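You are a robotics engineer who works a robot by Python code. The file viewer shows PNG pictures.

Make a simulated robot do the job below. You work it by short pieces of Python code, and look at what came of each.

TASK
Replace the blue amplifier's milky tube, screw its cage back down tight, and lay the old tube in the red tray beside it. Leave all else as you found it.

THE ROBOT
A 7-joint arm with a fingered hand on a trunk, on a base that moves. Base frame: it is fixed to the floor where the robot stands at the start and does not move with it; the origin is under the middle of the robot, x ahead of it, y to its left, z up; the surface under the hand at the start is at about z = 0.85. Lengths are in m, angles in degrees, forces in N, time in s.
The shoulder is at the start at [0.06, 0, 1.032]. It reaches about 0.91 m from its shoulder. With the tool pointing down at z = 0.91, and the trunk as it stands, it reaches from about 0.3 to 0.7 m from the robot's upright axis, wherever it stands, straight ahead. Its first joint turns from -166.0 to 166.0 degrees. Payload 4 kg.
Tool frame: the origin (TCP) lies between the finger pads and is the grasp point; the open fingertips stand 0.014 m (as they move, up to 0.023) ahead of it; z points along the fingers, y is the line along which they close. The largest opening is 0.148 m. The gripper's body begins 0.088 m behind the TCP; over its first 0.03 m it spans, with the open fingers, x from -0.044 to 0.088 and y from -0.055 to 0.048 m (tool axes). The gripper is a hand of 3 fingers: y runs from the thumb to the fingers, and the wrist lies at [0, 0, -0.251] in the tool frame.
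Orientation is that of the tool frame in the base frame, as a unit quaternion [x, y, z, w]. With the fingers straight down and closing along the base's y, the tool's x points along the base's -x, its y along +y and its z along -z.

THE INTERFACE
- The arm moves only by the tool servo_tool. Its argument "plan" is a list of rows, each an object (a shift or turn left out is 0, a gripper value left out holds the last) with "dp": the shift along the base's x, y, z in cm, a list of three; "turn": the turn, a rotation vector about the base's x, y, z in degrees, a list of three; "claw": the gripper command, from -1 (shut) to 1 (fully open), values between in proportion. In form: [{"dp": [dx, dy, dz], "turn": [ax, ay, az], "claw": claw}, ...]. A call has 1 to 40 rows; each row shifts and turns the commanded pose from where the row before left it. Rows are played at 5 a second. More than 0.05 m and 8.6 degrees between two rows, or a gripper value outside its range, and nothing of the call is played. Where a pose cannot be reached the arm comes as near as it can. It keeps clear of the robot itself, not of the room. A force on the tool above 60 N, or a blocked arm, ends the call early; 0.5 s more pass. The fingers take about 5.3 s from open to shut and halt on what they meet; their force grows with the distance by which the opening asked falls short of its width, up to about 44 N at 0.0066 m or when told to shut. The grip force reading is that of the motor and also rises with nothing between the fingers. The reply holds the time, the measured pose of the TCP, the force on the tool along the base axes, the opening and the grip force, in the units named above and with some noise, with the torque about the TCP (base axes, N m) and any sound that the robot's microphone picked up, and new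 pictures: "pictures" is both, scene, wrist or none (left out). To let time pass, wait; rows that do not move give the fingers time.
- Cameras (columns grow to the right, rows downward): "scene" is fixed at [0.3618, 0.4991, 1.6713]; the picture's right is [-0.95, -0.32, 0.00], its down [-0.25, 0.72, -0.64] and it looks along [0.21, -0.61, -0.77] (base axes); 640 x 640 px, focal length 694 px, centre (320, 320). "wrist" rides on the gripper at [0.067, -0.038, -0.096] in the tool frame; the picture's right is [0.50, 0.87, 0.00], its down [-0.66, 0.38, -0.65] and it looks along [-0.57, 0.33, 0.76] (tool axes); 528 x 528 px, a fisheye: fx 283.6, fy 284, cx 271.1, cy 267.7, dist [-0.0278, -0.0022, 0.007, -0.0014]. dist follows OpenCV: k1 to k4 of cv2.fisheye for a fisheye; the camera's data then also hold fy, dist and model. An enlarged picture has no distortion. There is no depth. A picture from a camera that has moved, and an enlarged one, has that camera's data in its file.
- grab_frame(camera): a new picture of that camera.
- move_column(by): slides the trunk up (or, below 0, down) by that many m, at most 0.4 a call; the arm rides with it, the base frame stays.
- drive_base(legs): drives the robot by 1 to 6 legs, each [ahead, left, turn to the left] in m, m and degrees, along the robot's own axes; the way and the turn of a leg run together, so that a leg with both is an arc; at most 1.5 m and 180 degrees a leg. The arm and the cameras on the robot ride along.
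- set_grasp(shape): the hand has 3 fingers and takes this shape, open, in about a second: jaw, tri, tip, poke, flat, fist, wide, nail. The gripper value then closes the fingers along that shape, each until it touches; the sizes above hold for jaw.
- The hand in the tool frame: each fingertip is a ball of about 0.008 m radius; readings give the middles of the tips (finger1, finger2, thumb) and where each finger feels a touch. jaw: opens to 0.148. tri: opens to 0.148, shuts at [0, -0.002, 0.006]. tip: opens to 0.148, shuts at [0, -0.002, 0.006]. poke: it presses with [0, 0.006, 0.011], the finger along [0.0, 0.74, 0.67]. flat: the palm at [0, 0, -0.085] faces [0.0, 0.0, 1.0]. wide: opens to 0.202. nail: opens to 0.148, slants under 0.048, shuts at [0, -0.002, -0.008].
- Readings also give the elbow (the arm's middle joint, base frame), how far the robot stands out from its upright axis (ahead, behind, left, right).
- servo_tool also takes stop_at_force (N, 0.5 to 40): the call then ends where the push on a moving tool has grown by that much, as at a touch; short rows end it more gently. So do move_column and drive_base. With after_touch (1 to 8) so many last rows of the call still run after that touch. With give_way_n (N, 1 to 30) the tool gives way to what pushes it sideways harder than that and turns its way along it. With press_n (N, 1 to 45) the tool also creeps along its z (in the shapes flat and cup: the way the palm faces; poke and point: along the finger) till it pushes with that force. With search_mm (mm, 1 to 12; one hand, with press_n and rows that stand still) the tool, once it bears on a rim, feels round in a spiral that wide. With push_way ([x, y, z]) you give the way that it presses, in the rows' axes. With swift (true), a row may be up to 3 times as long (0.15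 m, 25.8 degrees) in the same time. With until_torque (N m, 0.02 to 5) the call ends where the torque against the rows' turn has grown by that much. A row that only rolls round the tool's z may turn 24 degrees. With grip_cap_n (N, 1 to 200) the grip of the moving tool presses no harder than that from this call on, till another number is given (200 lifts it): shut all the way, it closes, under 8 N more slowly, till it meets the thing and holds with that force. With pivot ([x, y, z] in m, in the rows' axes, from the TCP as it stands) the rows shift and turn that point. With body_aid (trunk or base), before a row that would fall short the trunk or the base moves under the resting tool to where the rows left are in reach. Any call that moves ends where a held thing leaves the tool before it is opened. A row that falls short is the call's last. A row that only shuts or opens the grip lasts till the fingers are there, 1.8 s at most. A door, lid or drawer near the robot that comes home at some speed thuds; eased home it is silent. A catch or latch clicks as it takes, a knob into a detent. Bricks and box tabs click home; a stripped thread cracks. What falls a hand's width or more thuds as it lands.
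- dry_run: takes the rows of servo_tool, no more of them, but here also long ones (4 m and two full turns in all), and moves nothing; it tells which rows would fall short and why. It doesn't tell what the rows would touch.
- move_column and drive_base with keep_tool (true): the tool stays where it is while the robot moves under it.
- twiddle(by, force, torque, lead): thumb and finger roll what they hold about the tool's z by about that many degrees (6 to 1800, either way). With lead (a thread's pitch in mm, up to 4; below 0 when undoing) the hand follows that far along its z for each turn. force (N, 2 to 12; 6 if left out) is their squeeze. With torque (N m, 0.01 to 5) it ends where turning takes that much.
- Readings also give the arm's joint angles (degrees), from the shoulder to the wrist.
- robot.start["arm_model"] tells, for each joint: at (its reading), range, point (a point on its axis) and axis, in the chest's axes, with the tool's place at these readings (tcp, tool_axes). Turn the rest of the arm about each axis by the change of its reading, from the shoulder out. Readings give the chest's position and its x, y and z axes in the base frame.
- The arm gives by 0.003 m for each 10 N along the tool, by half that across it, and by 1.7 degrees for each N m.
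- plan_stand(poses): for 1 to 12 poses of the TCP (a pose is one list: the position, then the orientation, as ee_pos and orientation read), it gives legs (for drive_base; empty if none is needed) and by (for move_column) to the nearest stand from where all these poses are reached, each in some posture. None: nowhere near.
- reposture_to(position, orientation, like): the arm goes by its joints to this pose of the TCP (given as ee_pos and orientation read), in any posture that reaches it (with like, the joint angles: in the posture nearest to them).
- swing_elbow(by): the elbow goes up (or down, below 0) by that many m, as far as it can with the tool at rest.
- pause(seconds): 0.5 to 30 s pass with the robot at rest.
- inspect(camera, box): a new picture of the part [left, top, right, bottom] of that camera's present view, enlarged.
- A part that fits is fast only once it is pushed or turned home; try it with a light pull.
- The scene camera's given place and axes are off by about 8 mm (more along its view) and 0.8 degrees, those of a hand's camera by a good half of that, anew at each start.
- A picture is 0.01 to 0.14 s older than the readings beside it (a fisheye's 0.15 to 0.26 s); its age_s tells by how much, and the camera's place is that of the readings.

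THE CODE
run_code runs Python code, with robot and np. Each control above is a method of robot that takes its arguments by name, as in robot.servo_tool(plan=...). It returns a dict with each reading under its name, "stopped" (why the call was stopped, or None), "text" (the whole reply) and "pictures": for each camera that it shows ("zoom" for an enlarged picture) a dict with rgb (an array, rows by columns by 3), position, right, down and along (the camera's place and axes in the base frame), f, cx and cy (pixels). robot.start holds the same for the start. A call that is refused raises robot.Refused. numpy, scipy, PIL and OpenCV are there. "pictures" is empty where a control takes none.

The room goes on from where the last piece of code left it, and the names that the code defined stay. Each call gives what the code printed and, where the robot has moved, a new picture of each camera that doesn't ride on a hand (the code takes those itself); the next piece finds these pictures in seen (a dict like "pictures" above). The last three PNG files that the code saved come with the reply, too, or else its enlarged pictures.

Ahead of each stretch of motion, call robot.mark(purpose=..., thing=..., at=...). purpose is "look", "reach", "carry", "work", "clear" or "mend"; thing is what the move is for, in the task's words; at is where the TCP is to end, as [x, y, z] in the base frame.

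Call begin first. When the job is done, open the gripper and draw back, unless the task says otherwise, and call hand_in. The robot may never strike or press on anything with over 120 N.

Request:
begin()

```text
The code runs in /workdir/runs/start0.
time: 0.0
ee_pos: [0.4268, -0.0615, 1.1063]
orientation: [0.0, 1.0, 0.0, 0.0]
wrist_force: [-0.2, -0.5, -0.4]
wrist_torque: [-0.02, -0.01, 0.01]
opening: 0.1478
finger_force: 0.0
shape: jaw
fingertips: [[0.0702, 0.0417, 0.0062], [-0.0707, 0.0405, 0.0064], [0.0, -0.0816, 0.006]]
joint angles: [7.7, 1.6, -1.9, 96.6, 0.0, 81.8, -99.6]
elbow: [0.1067, -0.0074, 1.3674]
trunk travel left (down, up): [-0.467, 0.123]
robot x, y, heading: [-0.0001, 0.0008, 0.1]
stands out: [0.509, 0.285, 0.319, 0.261]
chest position: [0.0001, -0.0005, 1.0321]
chest axes: [[1.0, 0.0, 0.0], [0.0, 1.0, -0.0001], [0.0, 0.0001, 1.0]]
at 0 s; pictures: scene
```

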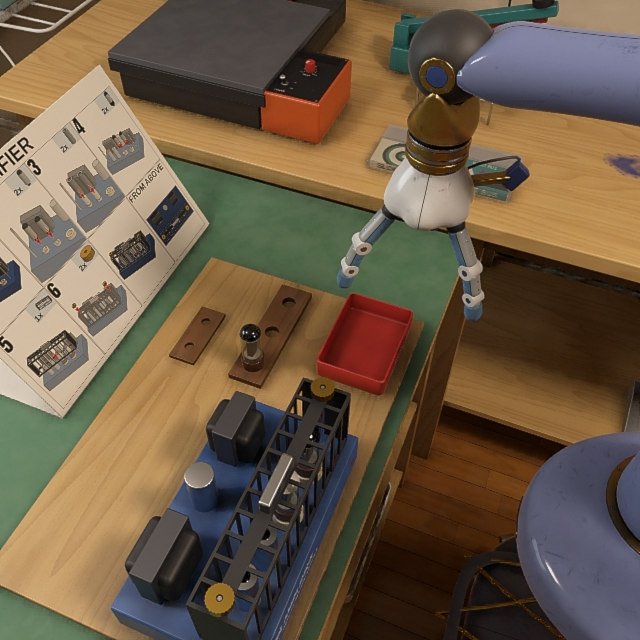

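```python
from PIL import Image
print({k:v for k,v in robot.start.items() if k not in('pictures','text')})
def save(p,name):
    Image.fromarray(np.asarray(p['rgb']).astype(np.uint8)).save(name)
def zoom(cam,box,name):
    r=robot.inspect(camera=cam,box=box)
    p=r['pictures']['zoom']; save(p,name); return p
S0=robot.start['pictures']['scene']
print({k:v for k,v in S0.items() if k!='rgb'})
z1=zoom('scene',[0,60,220,280],'a.png')
z2=zoom('scene',[0,220,200,420],'b.png')
z3=zoom('scene',[100,360,380,640],'c.png')
print({k:v for k,v in z3.items() if k!='rgb'}, z3['rgb'].shape)
```

```text
{'stopped': None, 'time': 0.0, 'ee_pos': [0.4268, -0.0615, 1.1063], 'orientation': [0.0, 1.0, 0.0, 0.0], 'wrist_force': [-0.2, -0.5, -0.4], 'wrist_torque': [-0.02, -0.01, 0.01], 'opening': 0.1478, 'finger_force': 0.0, 'shape': 'jaw', 'fingertips': [[0.0702, 0.0417, 0.0062], [-0.0707, 0.0405, 0.0064], [0.0, -0.0816, 0.006]], 'joint angles': [7.7, 1.6, -1.9, 96.6, 0.0, 81.8, -99.6], 'elbow': [0.1067, -0.0074, 1.3674], 'trunk travel left (down, up)': [-0.467, 0.123], 'robot x, y, heading': [-0.0001, 0.0008, 0.1], 'stands out': [0.509, 0.285, 0.319, 0.261], 'chest position': [0.0001, -0.0005, 1.0321], 'chest axes': [[1.0, 0.0, 0.0], [0.0, 1.0, -0.0001], [0.0, 0.0001, 1.0]], 'arm_model': {'at': [7.69, 1.6, -1.87, 96.63, 0.05, 81.78, -99.57], 'range': [[-164.0, 164.0], [-84.0, 118.0], [-147.0, 147.0], [2.0, 147.0], [-164.0, 164.0], [-115.0, 115.0], [-172.0, 172.0]], 'point': [[0.06, 0.0, -0.1617], [0.06, -0.0001, 0.0002], [0.0628, -0.0004, 0.1011], [0.1053, -0.0074, 0.3356], [0.2114, -0.0252, 0.357], [0.426, -0.0614, 0.3255], [0.426, -0.0614, 0.2555]], 'axis': [[0.0, 0.0001, -1.0], [0.1337, 0.991, 0.0001], [0.0276, -0.0038, 0.9996], [0.166, 0.9861, -0.0009], [0.9759, -0.1644, -0.1432], [0.1661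, 0.9861, 0.0], [-0.0001, 0.0, -1.0]], 'slides': [False, False, False, False, False, False, False], 'tcp': [0.426, -0.0614, 0.0748], 'tool_axes': [[-1.0, -0.0001, 0.0001], [-0.0001, 1.0, 0.0], [-0.0001, 0.0, -1.0]]}}
{'position': array([0.3618, 0.4991, 1.6713]), 'right': array([-0.9471, -0.3209,  0.    ]), 'down': array([-0.2456,  0.725 , -0.6435]), 'along': array([ 0.2065, -0.6095, -0.7654]), 'f': 693.8, 'cx': 320.0, 'cy': 320.0, 'age_s': 0.096}
{'position': array([0.3618, 0.4991, 1.6713]), 'right': array([-0.9471, -0.3209,  0.    ]), 'down': array([-0.2456,  0.725 , -0.6435]), 'along': array([ 0.2065, -0.6095, -0.7654]), 'f': 1585.8, 'cx': 502.9, 'cy': -91.4, 'age_s': 0.096} (640, 640, 3)
at 0 s; pictures: a.png, b.png, c.png
```

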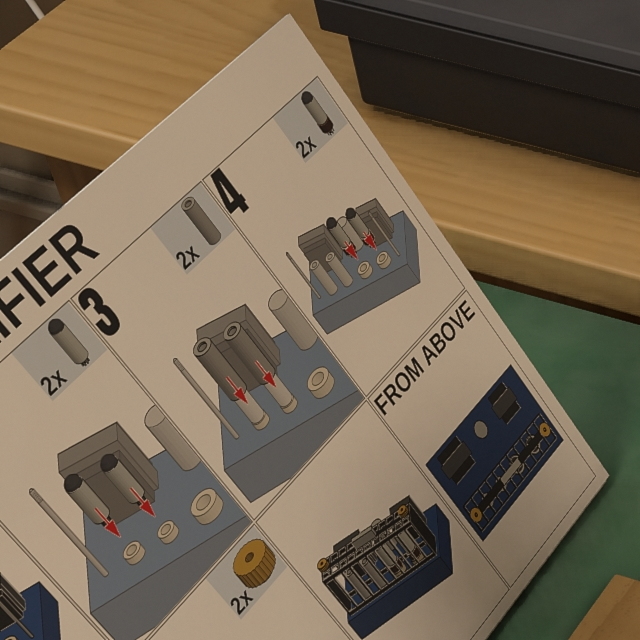

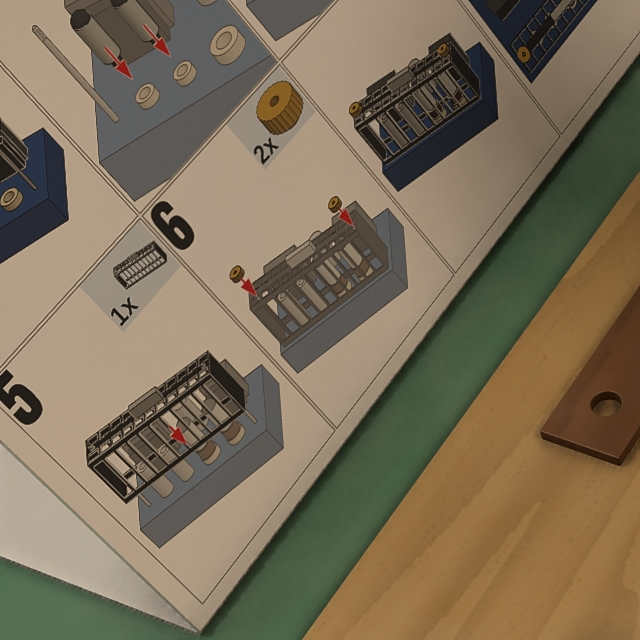

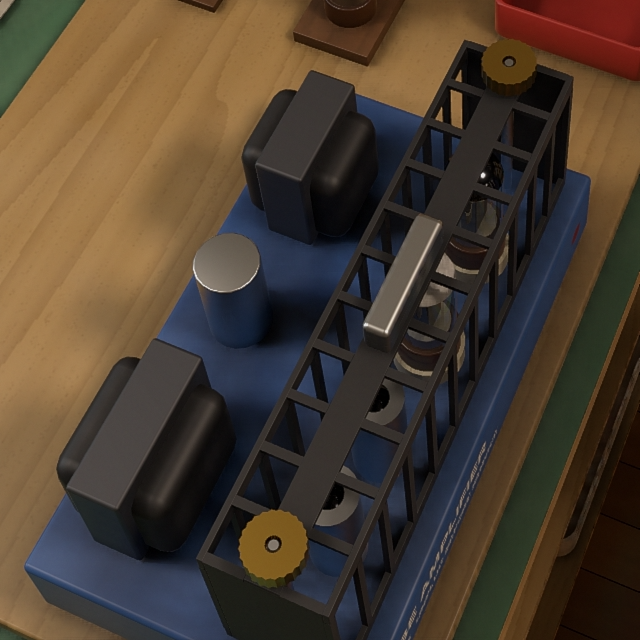

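```python
z1=zoom('scene',[160,270,330,440],'a.png')
z2=zoom('scene',[240,420,350,530],'b.png')
r=robot.grab_frame(camera='wrist'); W0=r['pictures']['wrist']; save(W0,'c.png')
print({k:v for k,v in W0.items() if k!='rgb'})
```

```text
{'position': array([ 0.3598, -0.0994,  1.2008]), 'right': array([-5.001e-01,  8.660e-01, -4.000e-04]), 'down': array([0.6548, 0.3785, 0.6542]), 'along': array([ 0.5667,  0.3269, -0.7563]), 'f': 283.6, 'cx': 271.1, 'cy': 267.7, 'fy': 284.0, 'dist': array([-0.0278, -0.0022,  0.007 , -0.0014]), 'model': 'fisheye', 'age_s': 0.177}
at 0 s; pictures: a.png, b.png, c.png
```

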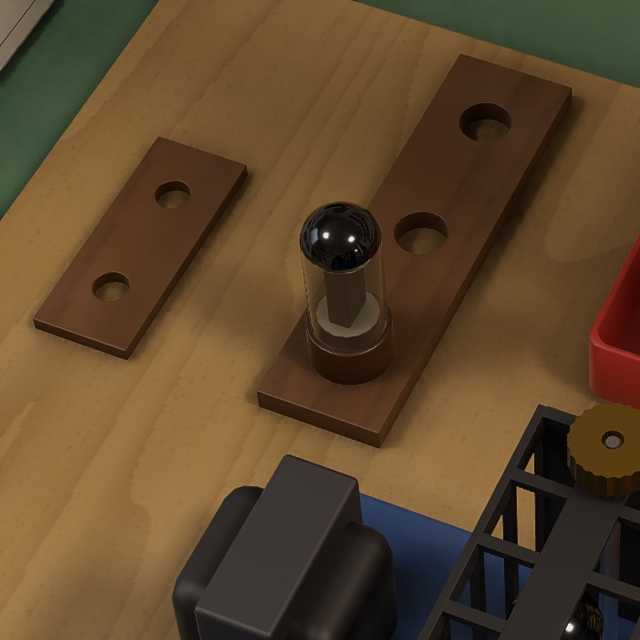

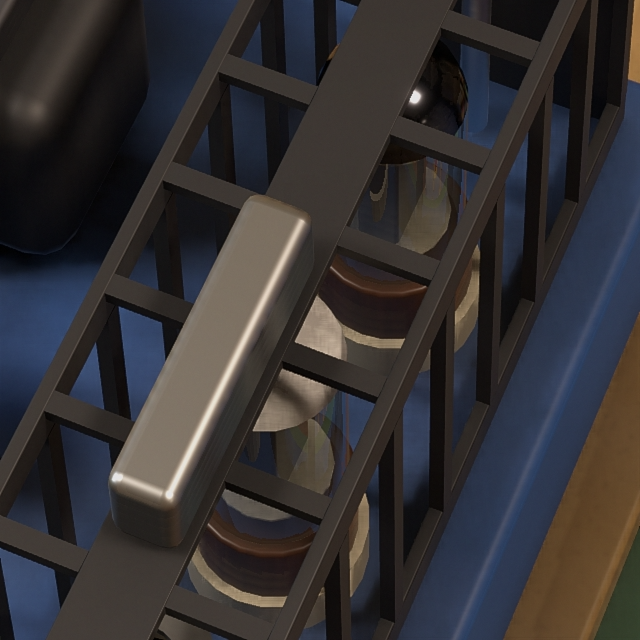

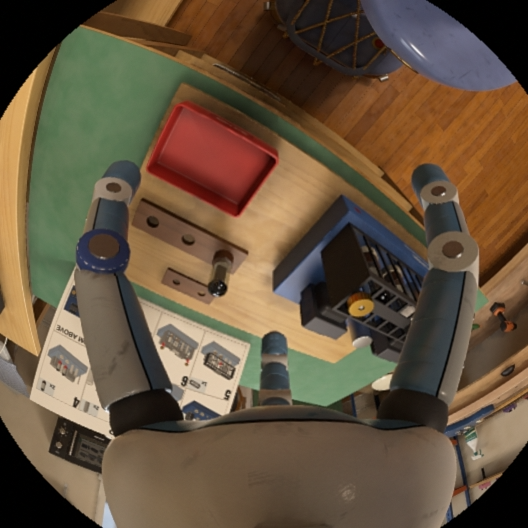

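```python
w1=zoom('wrist',[20,260,260,500],'a.png')
w2=zoom('wrist',[260,190,440,370],'b.png')
w3=zoom('wrist',[120,180,260,320],'c.png')
for w in (w1,w2,w3): print({k:v for k,v in w.items() if k!='rgb'}, w['rgb'].shape)
```

```text
{'position': array([ 0.3598, -0.0994,  1.2008]), 'right': array([-5.001e-01,  8.660e-01, -4.000e-04]), 'down': array([0.6548, 0.3785, 0.6542]), 'along': array([ 0.5667,  0.3269, -0.7563]), 'f': 241.8, 'cx': 518.4, 'cy': 9.2, 'age_s': 0.177} (528, 528, 3)
{'position': array([ 0.3598, -0.0994,  1.2008]), 'right': array([-5.001e-01,  8.660e-01, -4.000e-04]), 'down': array([0.6548, 0.3785, 0.6542]), 'along': array([ 0.5667,  0.3269, -0.7563]), 'f': 685.8, 'cx': 27.9, 'cy': 224.6, 'age_s': 0.177} (528, 528, 3)
{'position': array([ 0.3598, -0.0994,  1.2008]), 'right': array([-5.001e-01,  8.660e-01, -4.000e-04]), 'down': array([0.6548, 0.3785, 0.6542]), 'along': array([ 0.5667,  0.3269, -0.7563]), 'f': 907.6, 'cx': 563.2, 'cy': 332.3, 'age_s': 0.177} (528, 528, 3)
at 0 s; pictures: a.png, b.png, c.png
```

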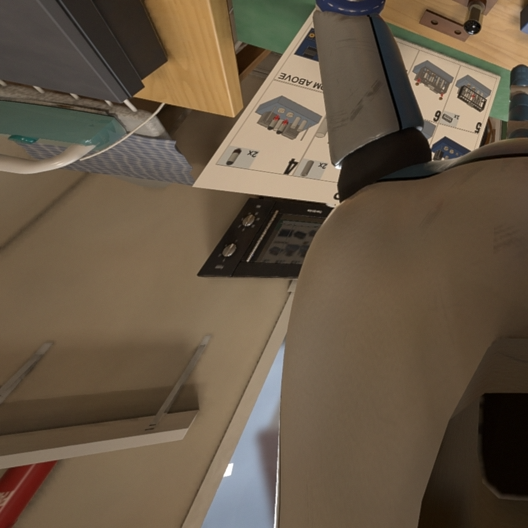

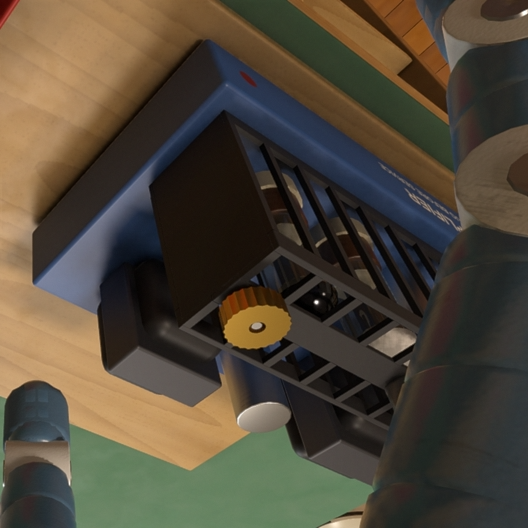

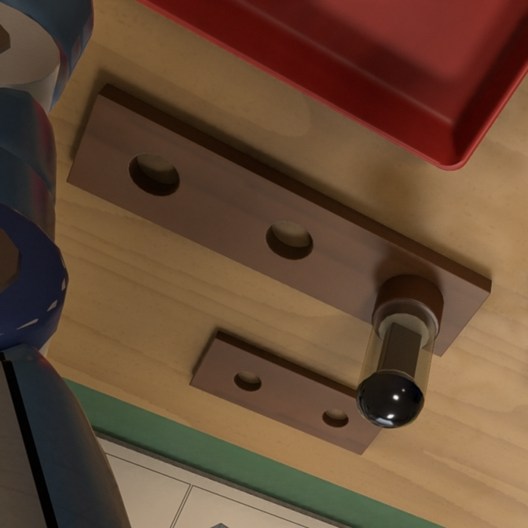

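```python
import cv2
from scipy.spatial.transform import Rotation as Rot
np.set_printoptions(precision=4,suppress=True,linewidth=150)
def ray(p,u,v):
    if p.get('model')=='fisheye':
        K=np.array([[p['f'],0,p['cx']],[0,p['fy'],p['cy']],[0,0,1.]])
        x,y=cv2.fisheye.undistortPoints(np.array([[[u,v]]],float),K,np.array(p['dist'],float))[0,0]
    else:
        x=(u-p['cx'])/p['f']; y=(v-p['cy'])/p['f']
    d=np.array(p['along'])+x*np.array(p['right'])+y*np.array(p['down'])
    return np.array(p['position'],float),d/np.linalg.norm(d)
def atz(p,u,v,z):
    o,d=ray(p,u,v); return o+d*(z-o[2])/d[2]
def tri(*obs):
    A=np.zeros((3,3));b=np.zeros(3);rs=[ray(*o) for o in obs]
    for o,d in rs:
        M=np.eye(3)-np.outer(d,d);A+=M;b+=M@o
    X=np.linalg.solve(A,b)
    return X,[float(np.linalg.norm(np.cross(X-o,d))) for o,d in rs]
def proj(p,X):
    q=np.array(X)-p['position']; x,y,z=q@p['right'],q@p['down'],q@p['along']
    if p.get('model')=='fisheye':
        r=np.hypot(x,y);th=np.arctan2(r,z);k=p['dist'];td=th*(1+k[0]*th**2+k[1]*th**4+k[2]*th**6+k[3]*th**8)
        return np.array([p['cx']+p['f']*td*x/r,p['cy']+p['fy']*td*y/r])
    return np.array([p['cx']+p['f']*x/z,p['cy']+p['f']*y/z])
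SZ_rack,SZ_mid,SZ_amp=z1,z2,z3
WZ_amp,WZ_rack=w2,w3
for n,a,b in [('nutA',(z3,508.5,61.5),(w2,257,326)),('h1',(z1,485,121),(w3,154,174)),('h2',(z1,421,231),(w3,290,240)),('s1',(z1,172,194),(w3,247,381)),('s2',(z1,110,286),(w3,336,417)),('dome',(z1,340,238),(w3,390,397)),
  ('rackc1',(z1,571,88),(w3,100,92)),('rackc2',(z1,461,55),(w3,67,181)),('rackc3',(z1,380,432),(w3,491,292)),('cap',(z3,227,263),(w2,263,416)),('cagec1',(z3,465,41),(w2,180,328)),('cagec2',(z3,573,76),(w2,280,248))]:
    print(n,*tri(a,b))
```

```text
nutA [0.4973 0.0796 1.0256] [0.0047829770882831905, 0.004782977088283009]
h1 [ 0.6294 -0.1534  0.8662] [0.007904974650920937, 0.007904974650920934]
h2 [ 0.633  -0.0912  0.8667] [0.007675226497463623, 0.007675226497463636]
s1 [ 0.7379 -0.0813  0.8591] [0.008008043407581805, 0.0080080434075819]
s2 [ 0.7406 -0.0306  0.8592] [0.008257963391970905, 0.008257963391971034]
dome [ 0.6373 -0.0301  0.9323] [0.0073311578096538895, 0.007331157809654108]
rackc1 [ 0.6017 -0.1813  0.8669] [0.008062640676365944, 0.008062640676365798]
rackc2 [ 0.6529 -0.1858  0.8645] [0.007801230352535439, 0.007801230352535432]
rackc3 [0.6131 0.0019 0.8666] [0.006570350231834869, 0.006570350231834688]
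cap [0.6016 0.1985 0.9673] [0.005207062368711534, 0.005207062368711613]
cagec1 [0.525  0.0663 1.0119] [0.004946428173832115, 0.004946428173832252]
cagec2 [0.4675 0.0688 1.0134] [0.003899816637880124, 0.0038998166378802004]
at 0 s; pictures: none, as the robot has not moved
```

```python
a=zoom('scene',[88,80,152,144],'t1.png')
b=zoom('scene',[95,120,155,180],'t2.png')
c=zoom('scene',[65,240,135,310],'t3.png')
d=zoom('scene',[20,320,95,395],'t4.png')
im=np.vstack([np.hstack([a['rgb'],b['rgb']]),np.hstack([c['rgb'],d['rgb']])])
import os
for f in ('t1','t2','t3','t4'): os.remove(f+'.png')
Image.fromarray(im).save('a.png')
e=zoom('scene',[215,310,295,390],'b.png')
SZ_spare=e
f=zoom('scene',[0,190,120,310],'c.png')
```

```text
at 0 s; pictures: a.png, b.png, c.png
```

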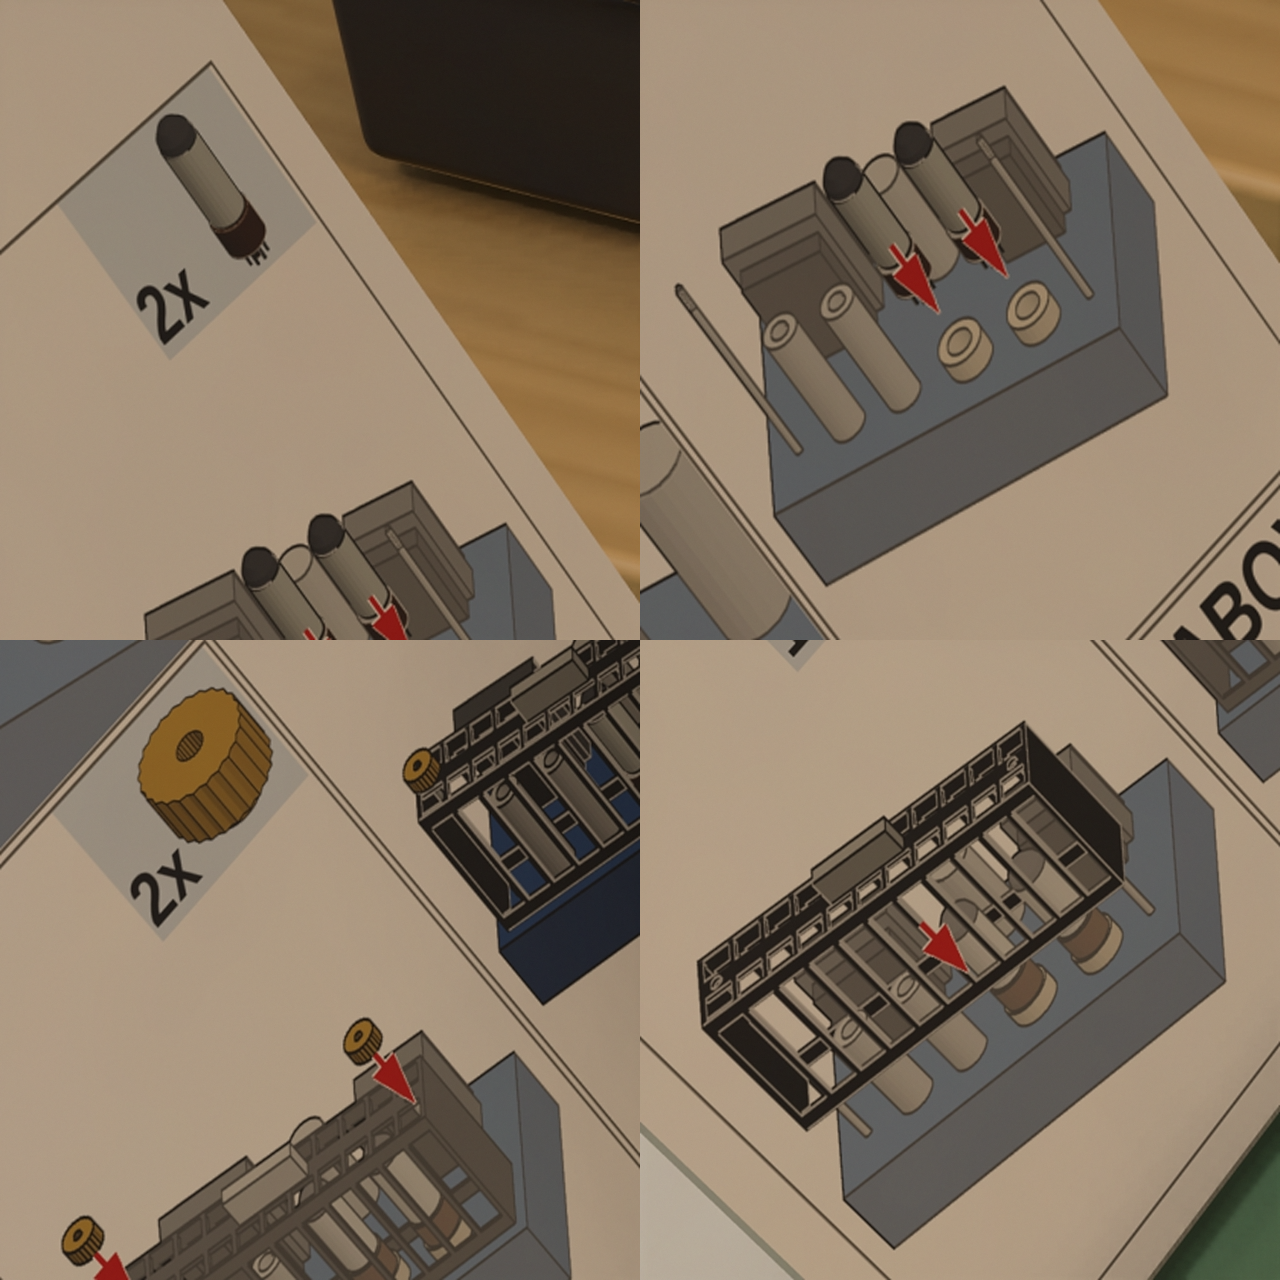

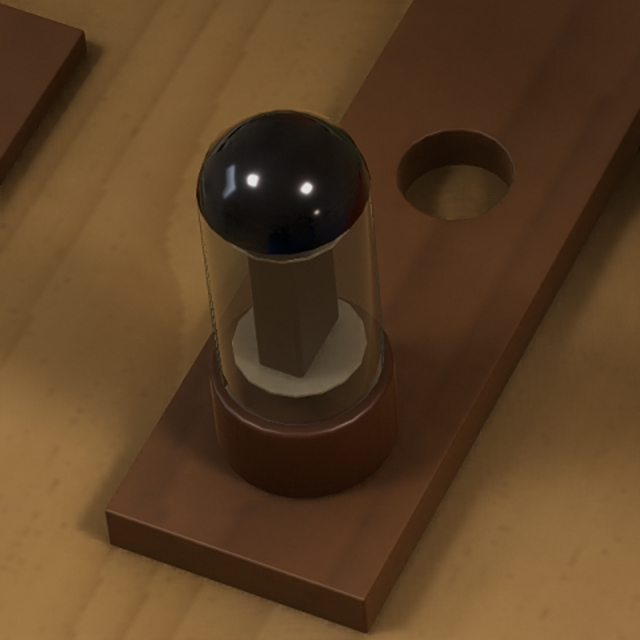

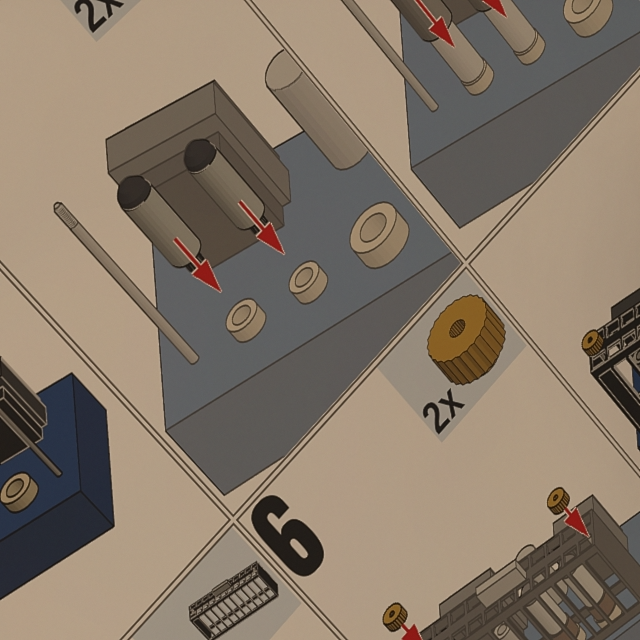

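```python
def projN(p,X):
    q=np.asarray(X,float)-p['position']; x,y,z=q@p['right'],q@p['down'],q@p['along']
    if p.get('model')=='fisheye':
        r=np.hypot(x,y)+1e-12;th=np.arctan2(r,z);k=p['dist'];td=th*(1+k[0]*th**2+k[1]*th**4+k[2]*th**6+k[3]*th**8)
        return np.stack([p['cx']+p['f']*td*x/r,p['cy']+p['fy']*td*y/r],-1)
    return np.stack([p['cx']+p['f']*x/z,p['cy']+p['f']*y/z],-1)
def topview(p,z,x0,x1,y0,y1,s,grid=0.1):
    # picture up = +x, left = +y
    xs=np.arange(x1,x0,-s); ys=np.arange(y1,y0,-s)
    X,Y=np.meshgrid(xs,ys,indexing='ij')
    uv=projN(p,np.stack([X,Y,np.full_like(X,z)],-1)).astype(np.float32)
    im=cv2.remap(np.ascontiguousarray(p['rgb']),uv[...,0],uv[...,1],cv2.INTER_CUBIC)
    if grid:
        for g in np.arange(np.ceil(x0/grid)*grid,x1,grid):
            r=int(round((x1-g)/s)); cv2.line(im,(0,r),(im.shape[1],r),(255,255,0),1); cv2.putText(im,'%.3g'%g,(2,r-2),0,0.4,(255,255,255),1)
        for g in np.arange(np.ceil(y0/grid)*grid,y1,grid):
            c=int(round((y1-g)/s)); cv2.line(im,(c,0),(c,im.shape[0]),(255,255,0),1); cv2.putText(im,'%.3g'%round(g,4),(c+2,12),0,0.4,(255,255,255),1)
    return im
Image.fromarray(topview(W0,0.85,0.2,1.1,-0.6,0.8,0.00125)).save('a.png')
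Image.fromarray(topview(S0,0.85,0.2,1.1,-0.6,0.8,0.00125)).save('b.png')
print(atz(z3,273,544,1.0256),atz(z3,508.5,61.5,1.0256))
SZ_hand=zoom('scene',[325,180,495,350],'c.png')
```

```text
[0.5167 0.3272 1.0256] [0.5019 0.0771 1.0256]
at 0 s; pictures: a.png, b.png, c.png
```

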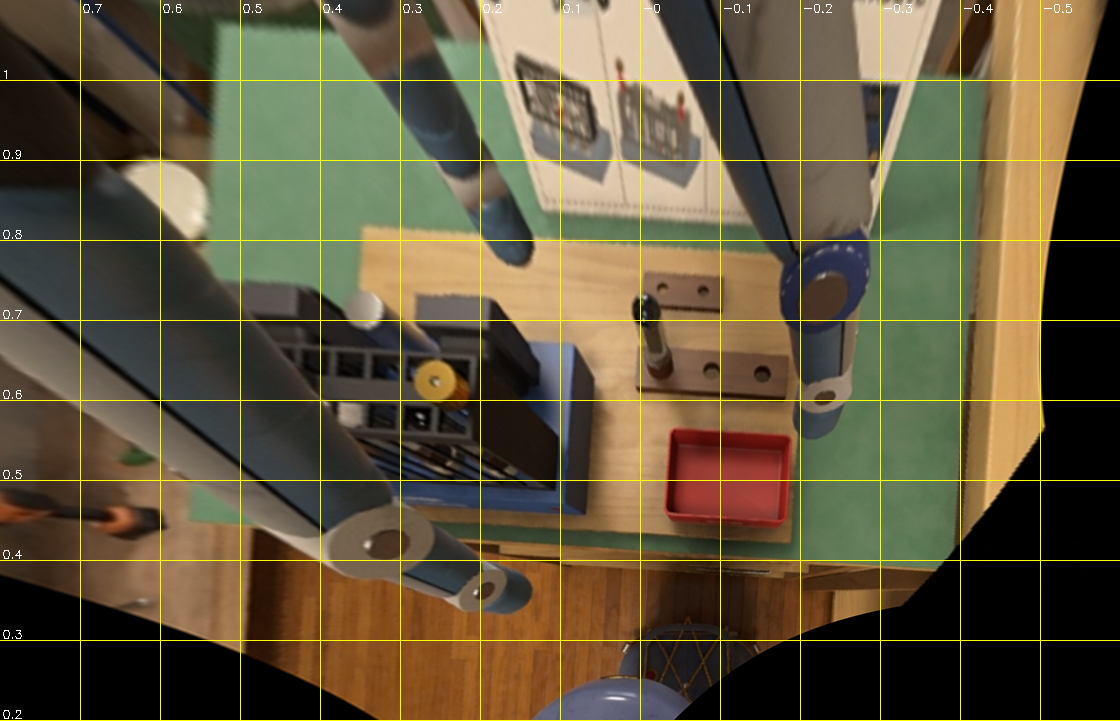

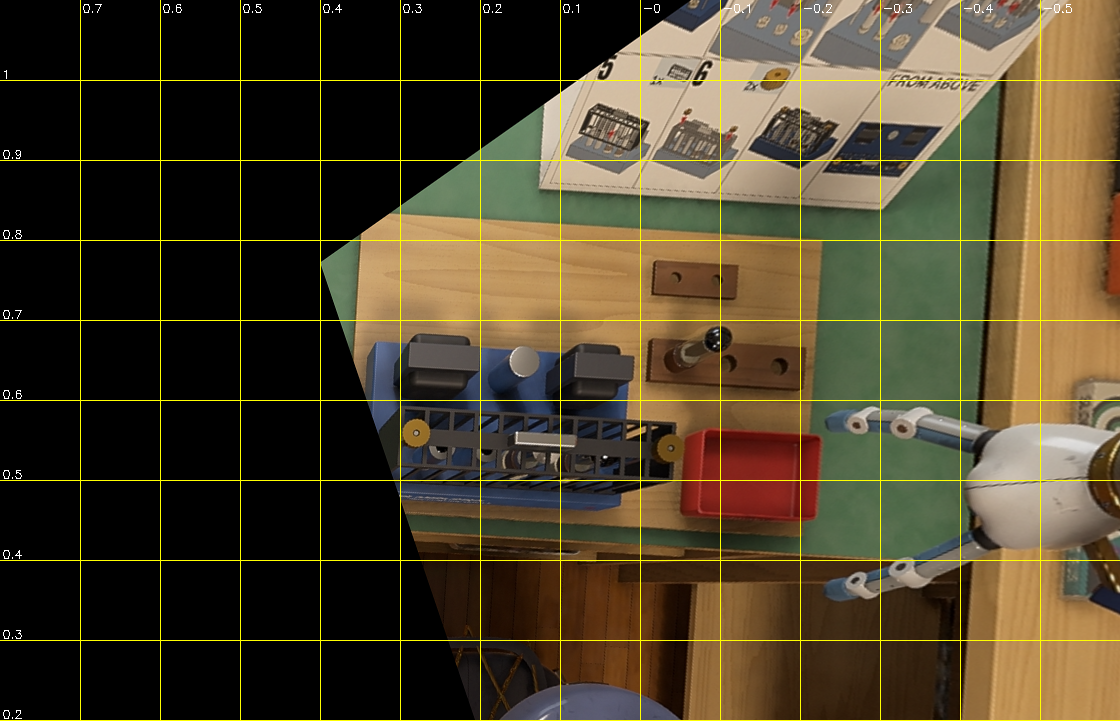

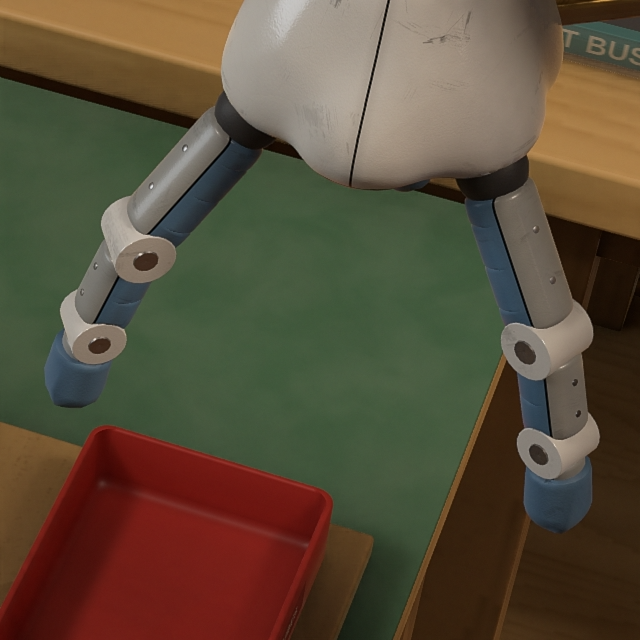

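```python
def RT(r): return Rot.from_quat(r['orientation']).as_matrix(),np.array(r['ee_pos'])
def tipsW(r):
    R,t=RT(r); return np.array(r['fingertips'])@R.T+t
def ball(im,p,C,rad,col=(0,255,0)):
    d=C-p['position'];D=np.linalg.norm(d);d=d/D
    a=np.cross(d,[0.3,0.5,0.8]);a/=np.linalg.norm(a);b=np.cross(d,a)
    rr=rad*D/np.sqrt(D*D-rad*rad);t=np.linspace(0,2*np.pi,60)
    uv=projN(p,C+rr*(np.outer(np.cos(t),a)+np.outer(np.sin(t),b)))
    cv2.polylines(im,[np.round(uv*16).astype(np.int32)],True,col,1,cv2.LINE_AA,4)
def circ(im,p,C,rad,col=(0,255,0)):
    t=np.linspace(0,2*np.pi,60)
    uv=projN(p,np.array(C)+rad*np.stack([np.cos(t),np.sin(t),0*t],1))
    cv2.polylines(im,[np.round(uv*16).astype(np.int32)],True,col,1,cv2.LINE_AA,4)
r=robot.grab_frame(camera='wrist'); print(r['text']); print(r.keys())
T=tipsW(robot.start); ims=[]; WT0=[]
for C in T:
    u,v=proj(W0,C); print(u,v)
    p=robot.inspect(camera='wrist',box=[int(u-45),int(v-45),int(u+45),int(v+45)])['pictures']['zoom']; WT0.append(p)
    im=p['rgb'].copy(); ball(im,p,C,0.008); ims.append(im); print(p['position'])
Image.fromarray(np.hstack(ims)).save('a.png')
im=SZ_hand['rgb'].copy()
for C in T: ball(im,SZ_hand,C,0.008)
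Image.fromarray(im).save('b.png')
```

```text
taken
dict_keys(['stopped', 'text', 'taken', 'pictures'])
437.3179994071727 178.4415651082678
[ 0.3598 -0.0994  1.2008]
269.68090595762885 350.0455298605593
[ 0.3598 -0.0994  1.2008]
102.91830853216928 176.97066923917464
[ 0.3598 -0.0994  1.2008]
at 0 s; pictures: a.png, b.png
```

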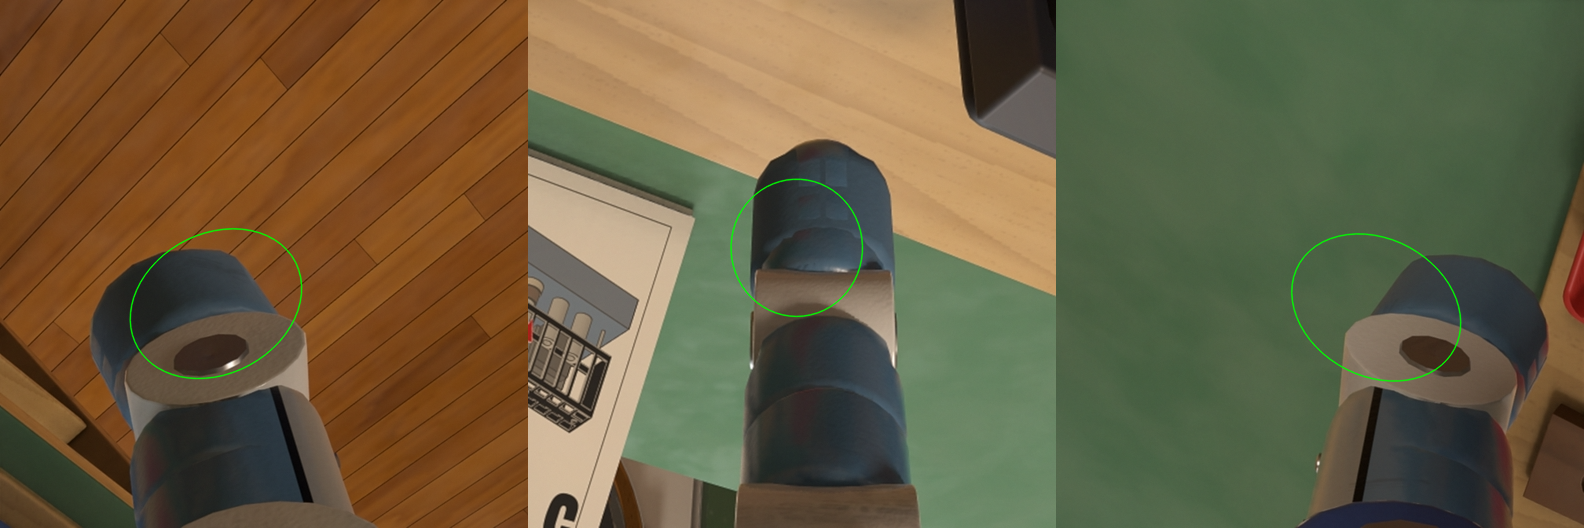

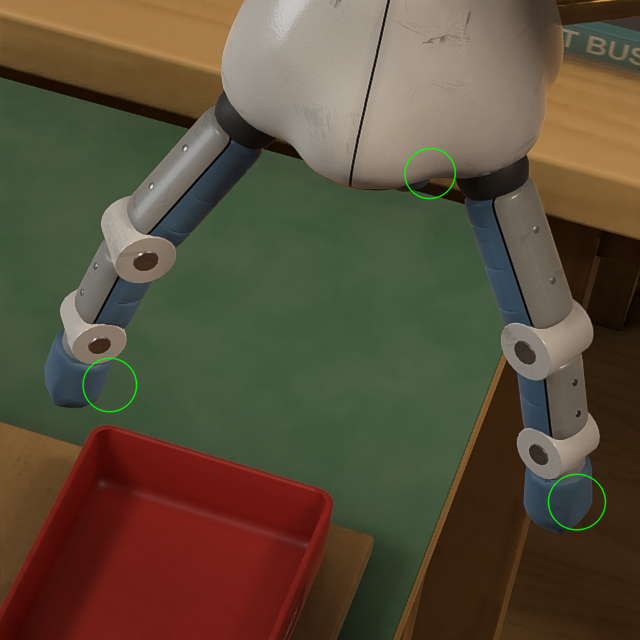

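```python
from scipy.optimize import least_squares
def meta(p): return {k:v for k,v in p.items() if k!='rgb'}
def is_scene(p): return np.linalg.norm(np.array(p['position'])-S0['position'])<1e-3
CAL=np.zeros(12)
def cor(p,c=None):
    if p.get('cor'): return p
    c=CAL if c is None else c
    k=c[6:] if is_scene(p) else c[:6]
    R=np.stack([p['right'],p['down'],p['along']],1)
    R2=R@Rot.from_rotvec(k[3:]).as_matrix()
    q=dict(p);q['position']=p['position']+R@k[:3];q['right'],q['down'],q['along']=R2.T;q['cor']=True
    return q
OBS={}   # name -> [(pic,u,v,sigma px)]
def ob(n,p,u,v,s=1.5): OBS.setdefault(n,[]).append((meta(p),u,v,s))
KN=[]    # known points
for n,a,b in [('nutA',(z3,508.5,61.5),(w2,257,326)),('h1',(z1,485,121),(w3,154,174)),('h2',(z1,421,231),(w3,290,240)),('s1',(z1,172,194),(w3,247,381)),('s2',(z1,110,286),(w3,336,417)),
  ('rackc1',(z1,571,88),(w3,100,92)),('rackc2',(z1,461,55),(w3,67,181)),('rackc3',(z1,380,432),(w3,491,292)),('cap',(z3,227,263),(w2,263,416)),('cagec1',(z3,465,41),(w2,180,328)),('cagec2',(z3,573,76),(w2,280,248))]:
    ob(n,*a);ob(n,*b)
KN+= [(T[0],meta(WT0[0]),180,325,10),(T[1],meta(WT0[1]),294,208,6),(T[2],meta(WT0[2]),404,330,10),(T[1],meta(SZ_hand),74,380,4),(T[0],meta(SZ_hand),557,503,4)]
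PTS={}
def BA(verbose=True):
    global CAL
    names=[n for n in OBS if len(OBS[n])>=2]
    X0=[tri(*[(cor(p),u,v) for p,u,v,s in OBS[n]])[0] for n in names]
    sig=np.array([.0045]*3+[np.radians(.45)]*3+[.008,.008,.014]+[np.radians(.8)]*3)
    def f(x):
        c=x[:12];res=list(c/sig);cache={}
        def cc(p):
            key=(tuple(p['position']),p['f'],p['cx'],p['cy'],tuple(p['along']))
            if key not in cache: cache[key]=cor(p,c)
            return cache[key]
        for i,n in enumerate(names):
            for p,u,v,s in OBS[n]: res+=list((proj(cc(p),x[12+3*i:15+3*i])-[u,v])/s)
        for X,p,u,v,s in KN: res+=list((proj(cc(p),X)-[u,v])/s)
        return np.array(res)
    s=least_squares(f,np.concatenate([CAL]+X0),x_scale=0.005)
    CAL=s.x[:12];cov=np.linalg.inv(s.jac.T@s.jac);sd=np.sqrt(np.diag(cov))
    for i,n in enumerate(names): PTS[n]=s.x[12+3*i:15+3*i]
    if verbose:
        print('wrist mm',CAL[:3]*1e3,'deg',np.degrees(CAL[3:6]),'sd',sd[:3]*1e3,np.degrees(sd[3:6]));print('scene mm',CAL[6:9]*1e3,'deg',np.degrees(CAL[9:]));print('rms',np.sqrt(np.mean(s.fun**2)))
        for i,n in enumerate(names): print(n,PTS[n],'sd',np.round(sd[12+3*i:15+3*i]*1e3,1),'res',[np.round(proj(cor(p),PTS[n])-[u,v],1).tolist() for p,u,v,s_ in OBS[n]])
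        print('known',[np.round(proj(cor(p),X)-[u,v],1).tolist() for X,p,u,v,s_ in KN])
BA()
print('nutB',atz(cor(z3),273,544,PTS['nutA'][2]))
```

```text
wrist mm [-2.7247  1.0872 -9.9061] deg [-0.1891 -0.155  -0.104 ] sd [1.2442 1.1503 1.0509] [0.3436 0.3643 0.2863]
scene mm [ 1.8117 -2.7359 21.1509] deg [-0.2127  0.6716 -0.0831]
rms 0.43083020907854946
nutA [0.4908 0.0759 1.032 ] sd [1.2 1.3 1.5] res [[0.5, 0.4], [-0.4, 0.4]]
h1 [ 0.6179 -0.1548  0.8764] sd [3.3 2.3 4.5] res [[0.1, 0.2], [-0.1, 0.1]]
h2 [ 0.6217 -0.0939  0.8766] sd [3.  1.9 4. ] res [[0.2, 0.3], [-0.3, 0.3]]
s1 [ 0.722  -0.0837  0.872 ] sd [4.1 2.2 4.4] res [[-0.1, -0.3], [0.3, -0.3]]
s2 [ 0.7251 -0.0344  0.8719] sd [4.  2.2 4.2] res [[0.2, 0.4], [-0.5, 0.5]]
rackc1 [ 0.5911 -0.1825  0.8762] sd [3.2 2.6 4.8] res [[0.4, 0.6], [-0.5, 0.5]]
rackc2 [ 0.6397 -0.1859  0.8761] sd [3.7 2.7 4.8] res [[-0.3, -0.7], [0.6, -0.5]]
rackc3 [ 0.6029 -0.0025  0.8763] sd [2.6 1.8 3.5] res [[-0.3, -0.3], [0.4, -0.4]]
cap [0.5917 0.1907 0.9771] sd [2.3 2.4 2.8] res [[0.0, 0.0], [-0.0, 0.0]]
cagec1 [0.5179 0.0623 1.0187] sd [1.4 1.3 1.7] res [[-0.2, -0.3], [0.2, -0.2]]
cagec2 [0.4618 0.0654 1.0194] sd [1.1 1.2 1.5] res [[-0.4, -0.3], [0.3, -0.3]]
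known [[2.5, -1.5], [-0.9, 1.7], [-0.9, -3.3], [2.2, 0.5], [-2.0, -1.2]]
nutB [0.5069 0.3169 1.032 ]
at 0 s; pictures: none, as the robot has not moved
```

```python
LAST=robot.start; CLAW=1.0
def brief(r):
    print({k:r[k] for k in r if k in('stopped','time','ee_pos','orientation','wrist_force','wrist_torque','opening','finger_force','fingertips','joint angles') or 'touch' in k or 'sound' in k or 'mean' in k})
def do(fn,**kw):
    global LAST
    r=getattr(robot,fn)(**kw)
    if 'ee_pos' in r: LAST=r
    return r
def claw(o): return float(np.clip(2*o/0.148-1,-1,1))
RD=Rot.from_quat([0,1,0,0])
def yawR(a): return Rot.from_euler('z',a,degrees=True)*RD
def rows(wps,R1=None,c1=None,v=0.025,w=6.5,n=None,blend=0.03,rspan=(0,1),cspan=(0,1),p0=None,R0=None):
    """smooth path through the waypoints (corners rounded), eased at both ends"""
    p0=np.array(LAST['ee_pos'] if p0 is None else p0,float); R0=Rot.from_quat(LAST['orientation']) if R0 is None else R0
    P=[p0]+[np.array(q,float) for q in wps]; pts=[P[0]]
    for i in range(1,len(P)-1):
        a,b,c=P[i-1],P[i],P[i+1];la,lc=np.linalg.norm(a-b),np.linalg.norm(c-b)
        A=b+(a-b)/la*min(blend,la/2);C=b+(c-b)/lc*min(blend,lc/2)
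        pts+=[(1-t)**2*A+2*t*(1-t)*b+t*t*C for t in np.linspace(0,1,12)]
    pts=np.array(pts+[P[-1]]);s=np.r_[0,np.cumsum(np.linalg.norm(np.diff(pts,axis=0),axis=1))];L=s[-1]
    rv=np.zeros(3) if R1 is None else (R1*R0.inv()).as_rotvec(degrees=True)
    if n is None: n=int(max(3,np.ceil(1.35*L/v),np.ceil(1.35*np.linalg.norm(rv)/w/(rspan[1]-rspan[0]))))
    t=(np.arange(n)+.5)/n;sp=np.minimum(1,np.minimum(t,1-t)/0.25);u=np.r_[0,np.cumsum(sp)]/sp.sum()
    Q=np.stack([np.interp(u*L,s,pts[:,k]) for k in range(3)],1)
    fr=np.clip((u-rspan[0])/(rspan[1]-rspan[0]),0,1);out=[]
    for i in range(n):
        row={'dp':((Q[i+1]-Q[i])*100).tolist(),'turn':(rv*(fr[i+1]-fr[i])).tolist()}
        if c1 is not None: row['claw']=float(CLAW+(c1-CLAW)*np.clip(((i+1)/n-cspan[0])/(cspan[1]-cspan[0]),0,1))
        out.append(row)
    return out
def play(plan,**kw):
    global CLAW
    r=do('servo_tool',plan=plan,**kw)
    for q in plan:
        if 'claw' in q: CLAW=q['claw']
    return r
def wz(X,half=45,cam='wrist'):
    p=robot.grab_frame(camera=cam)['pictures'][cam];u,v=proj(cor(p),X);N=p['rgb'].shape[0]
    u=int(np.clip(round(u),half,N-half));v=int(np.clip(round(v),half,N-half))
    return robot.inspect(camera=cam,box=[u-half,v-half,u+half,v+half])['pictures']['zoom']
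robot.mark(purpose='reach',thing='cage nut nearer the tray',at=[0.492,0.077,1.03])
r=do('set_grasp',shape='tip')
r=play(rows([[0.492,0.077,1.068]],R1=yawR(0),c1=claw(0.055),n=15),pictures='wrist')
print(r['text']); W1=r['pictures']['wrist']; R1_=r; save(W1,'a.png')
W1n=wz(PTS['nutA']+[0,0,0.015],90); im=W1n['rgb'].copy()
for C in tipsW(r): ball(im,cor(W1n),C,0.008)
circ(im,cor(W1n),PTS['nutA'],0.013)
Image.fromarray(im).resize((1056,1056),Image.BICUBIC).save('b.png')
```

```text
time: 4.4
ee_pos: [0.4898, 0.0777, 1.0687]
orientation: [0.0, 1.0, 0.0, 0.0]
wrist_force: [0.8, 0.1, 0.1]
wrist_torque: [-0.03, -0.01, 0.05]
opening: 0.0523
finger_force: 0.1
shape: tip
fingertips: [[0.0293, 0.0169, 0.0048], [-0.0294, 0.018, 0.0053], [0.0006, -0.0325, 0.0049]]
joint angles: [-4.6, 13.6, 6.8, 88.5, -1.7, 78.0, -78.4]
elbow: [0.1746, 0.0135, 1.3529]
joints allow a turn about the tool's z of: [260.0, -100.0]
trunk travel left (down, up): [-0.467, 0.123]
robot x, y, heading: [-0.0001, 0.0008, 0.1]
stands out: [0.558, 0.285, 0.319, 0.261]
chest position: [0.0001, -0.0005, 1.0321]
chest axes: [[1.0, 0.0, 0.0], [0.0, 1.0, -0.0001], [0.0, 0.0001, 1.0]]
at 4 s; pictures: scene, a.png, b.png
```

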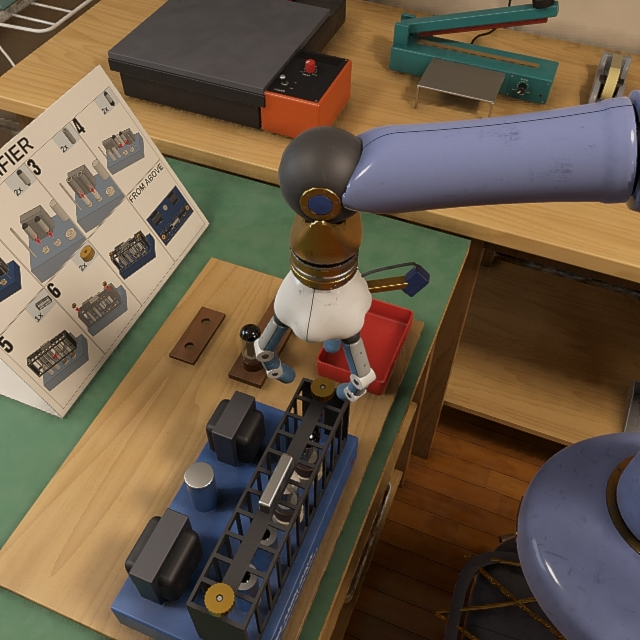

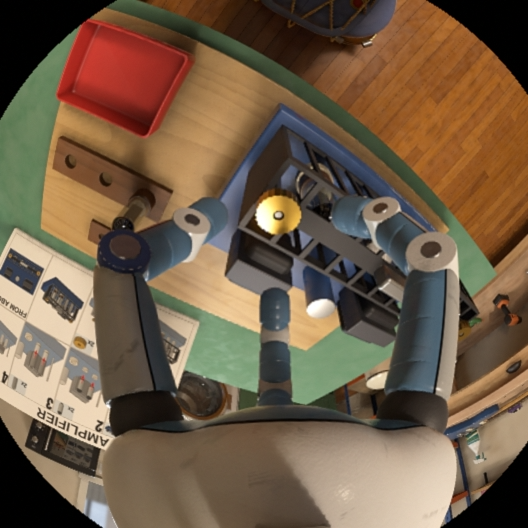

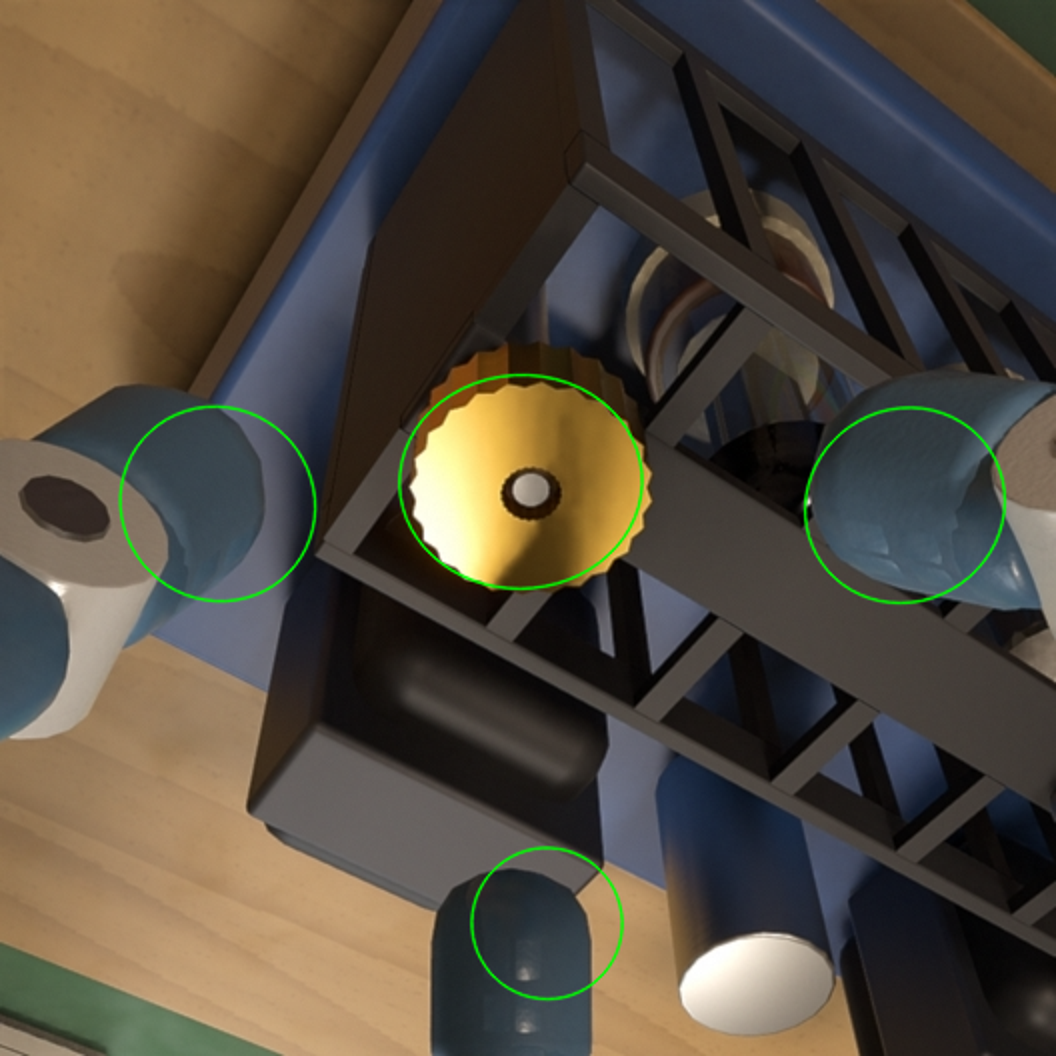

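```python
print(meta(W1)); print(meta(W1n))
AM=robot.start['arm_model']
def fk(r):
    q=np.array(r['joint angles'])-AM['at']; M=np.eye(4)
    for a,p,ax in zip(q,AM['point'],AM['axis']):
        ax=np.array(ax)/np.linalg.norm(ax);R=Rot.from_rotvec(ax*np.radians(a)).as_matrix();A=np.eye(4);A[:3,:3]=R;A[:3,3]=p-R@p;M=M@A
    return np.array(r['chest position'])+np.array(r['chest axes']).T@(M[:3,:3]@AM['tcp']+M[:3,3])
print(fk(robot.start),fk(R1_))
a=wz([0.65,-0.08,0.87],70); b=wz([0.58,0.2,0.98],70)
c=zoom('scene',[255,310,385,440],'c.png')
W1a,W1b,S1h=a,b,c
Image.fromarray(a['rgb']).resize((1056,1056),Image.BICUBIC).save('a.png');Image.fromarray(b['rgb']).resize((1056,1056),Image.BICUBIC).save('b.png')
print(a['position'],b['position'])
```

```text
{'position': array([0.4254, 0.0385, 1.1629]), 'right': array([-0.5007,  0.8657, -0.0027]), 'down': array([0.6547, 0.3808, 0.6529]), 'along': array([ 0.5663,  0.3252, -0.7574]), 'f': 283.6, 'cx': 271.1, 'cy': 267.7, 'fy': 284.0, 'dist': array([-0.0278, -0.0022,  0.007 , -0.0014]), 'model': 'fisheye', 'age_s': 0.18}
{'position': array([0.4254, 0.0385, 1.1629]), 'right': array([-0.5007,  0.8657, -0.0027]), 'down': array([0.6547, 0.3808, 0.6529]), 'along': array([ 0.5663,  0.3252, -0.7574]), 'f': 736.7, 'cx': 245.1, 'cy': 383.0, 'age_s': 0.18}
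[ 0.4261 -0.0624  1.1071] [0.4914 0.0765 1.0687]
[0.4254 0.0385 1.1629] [0.4254 0.0385 1.1629]
at 4 s; pictures: c.png, a.png, b.png
```

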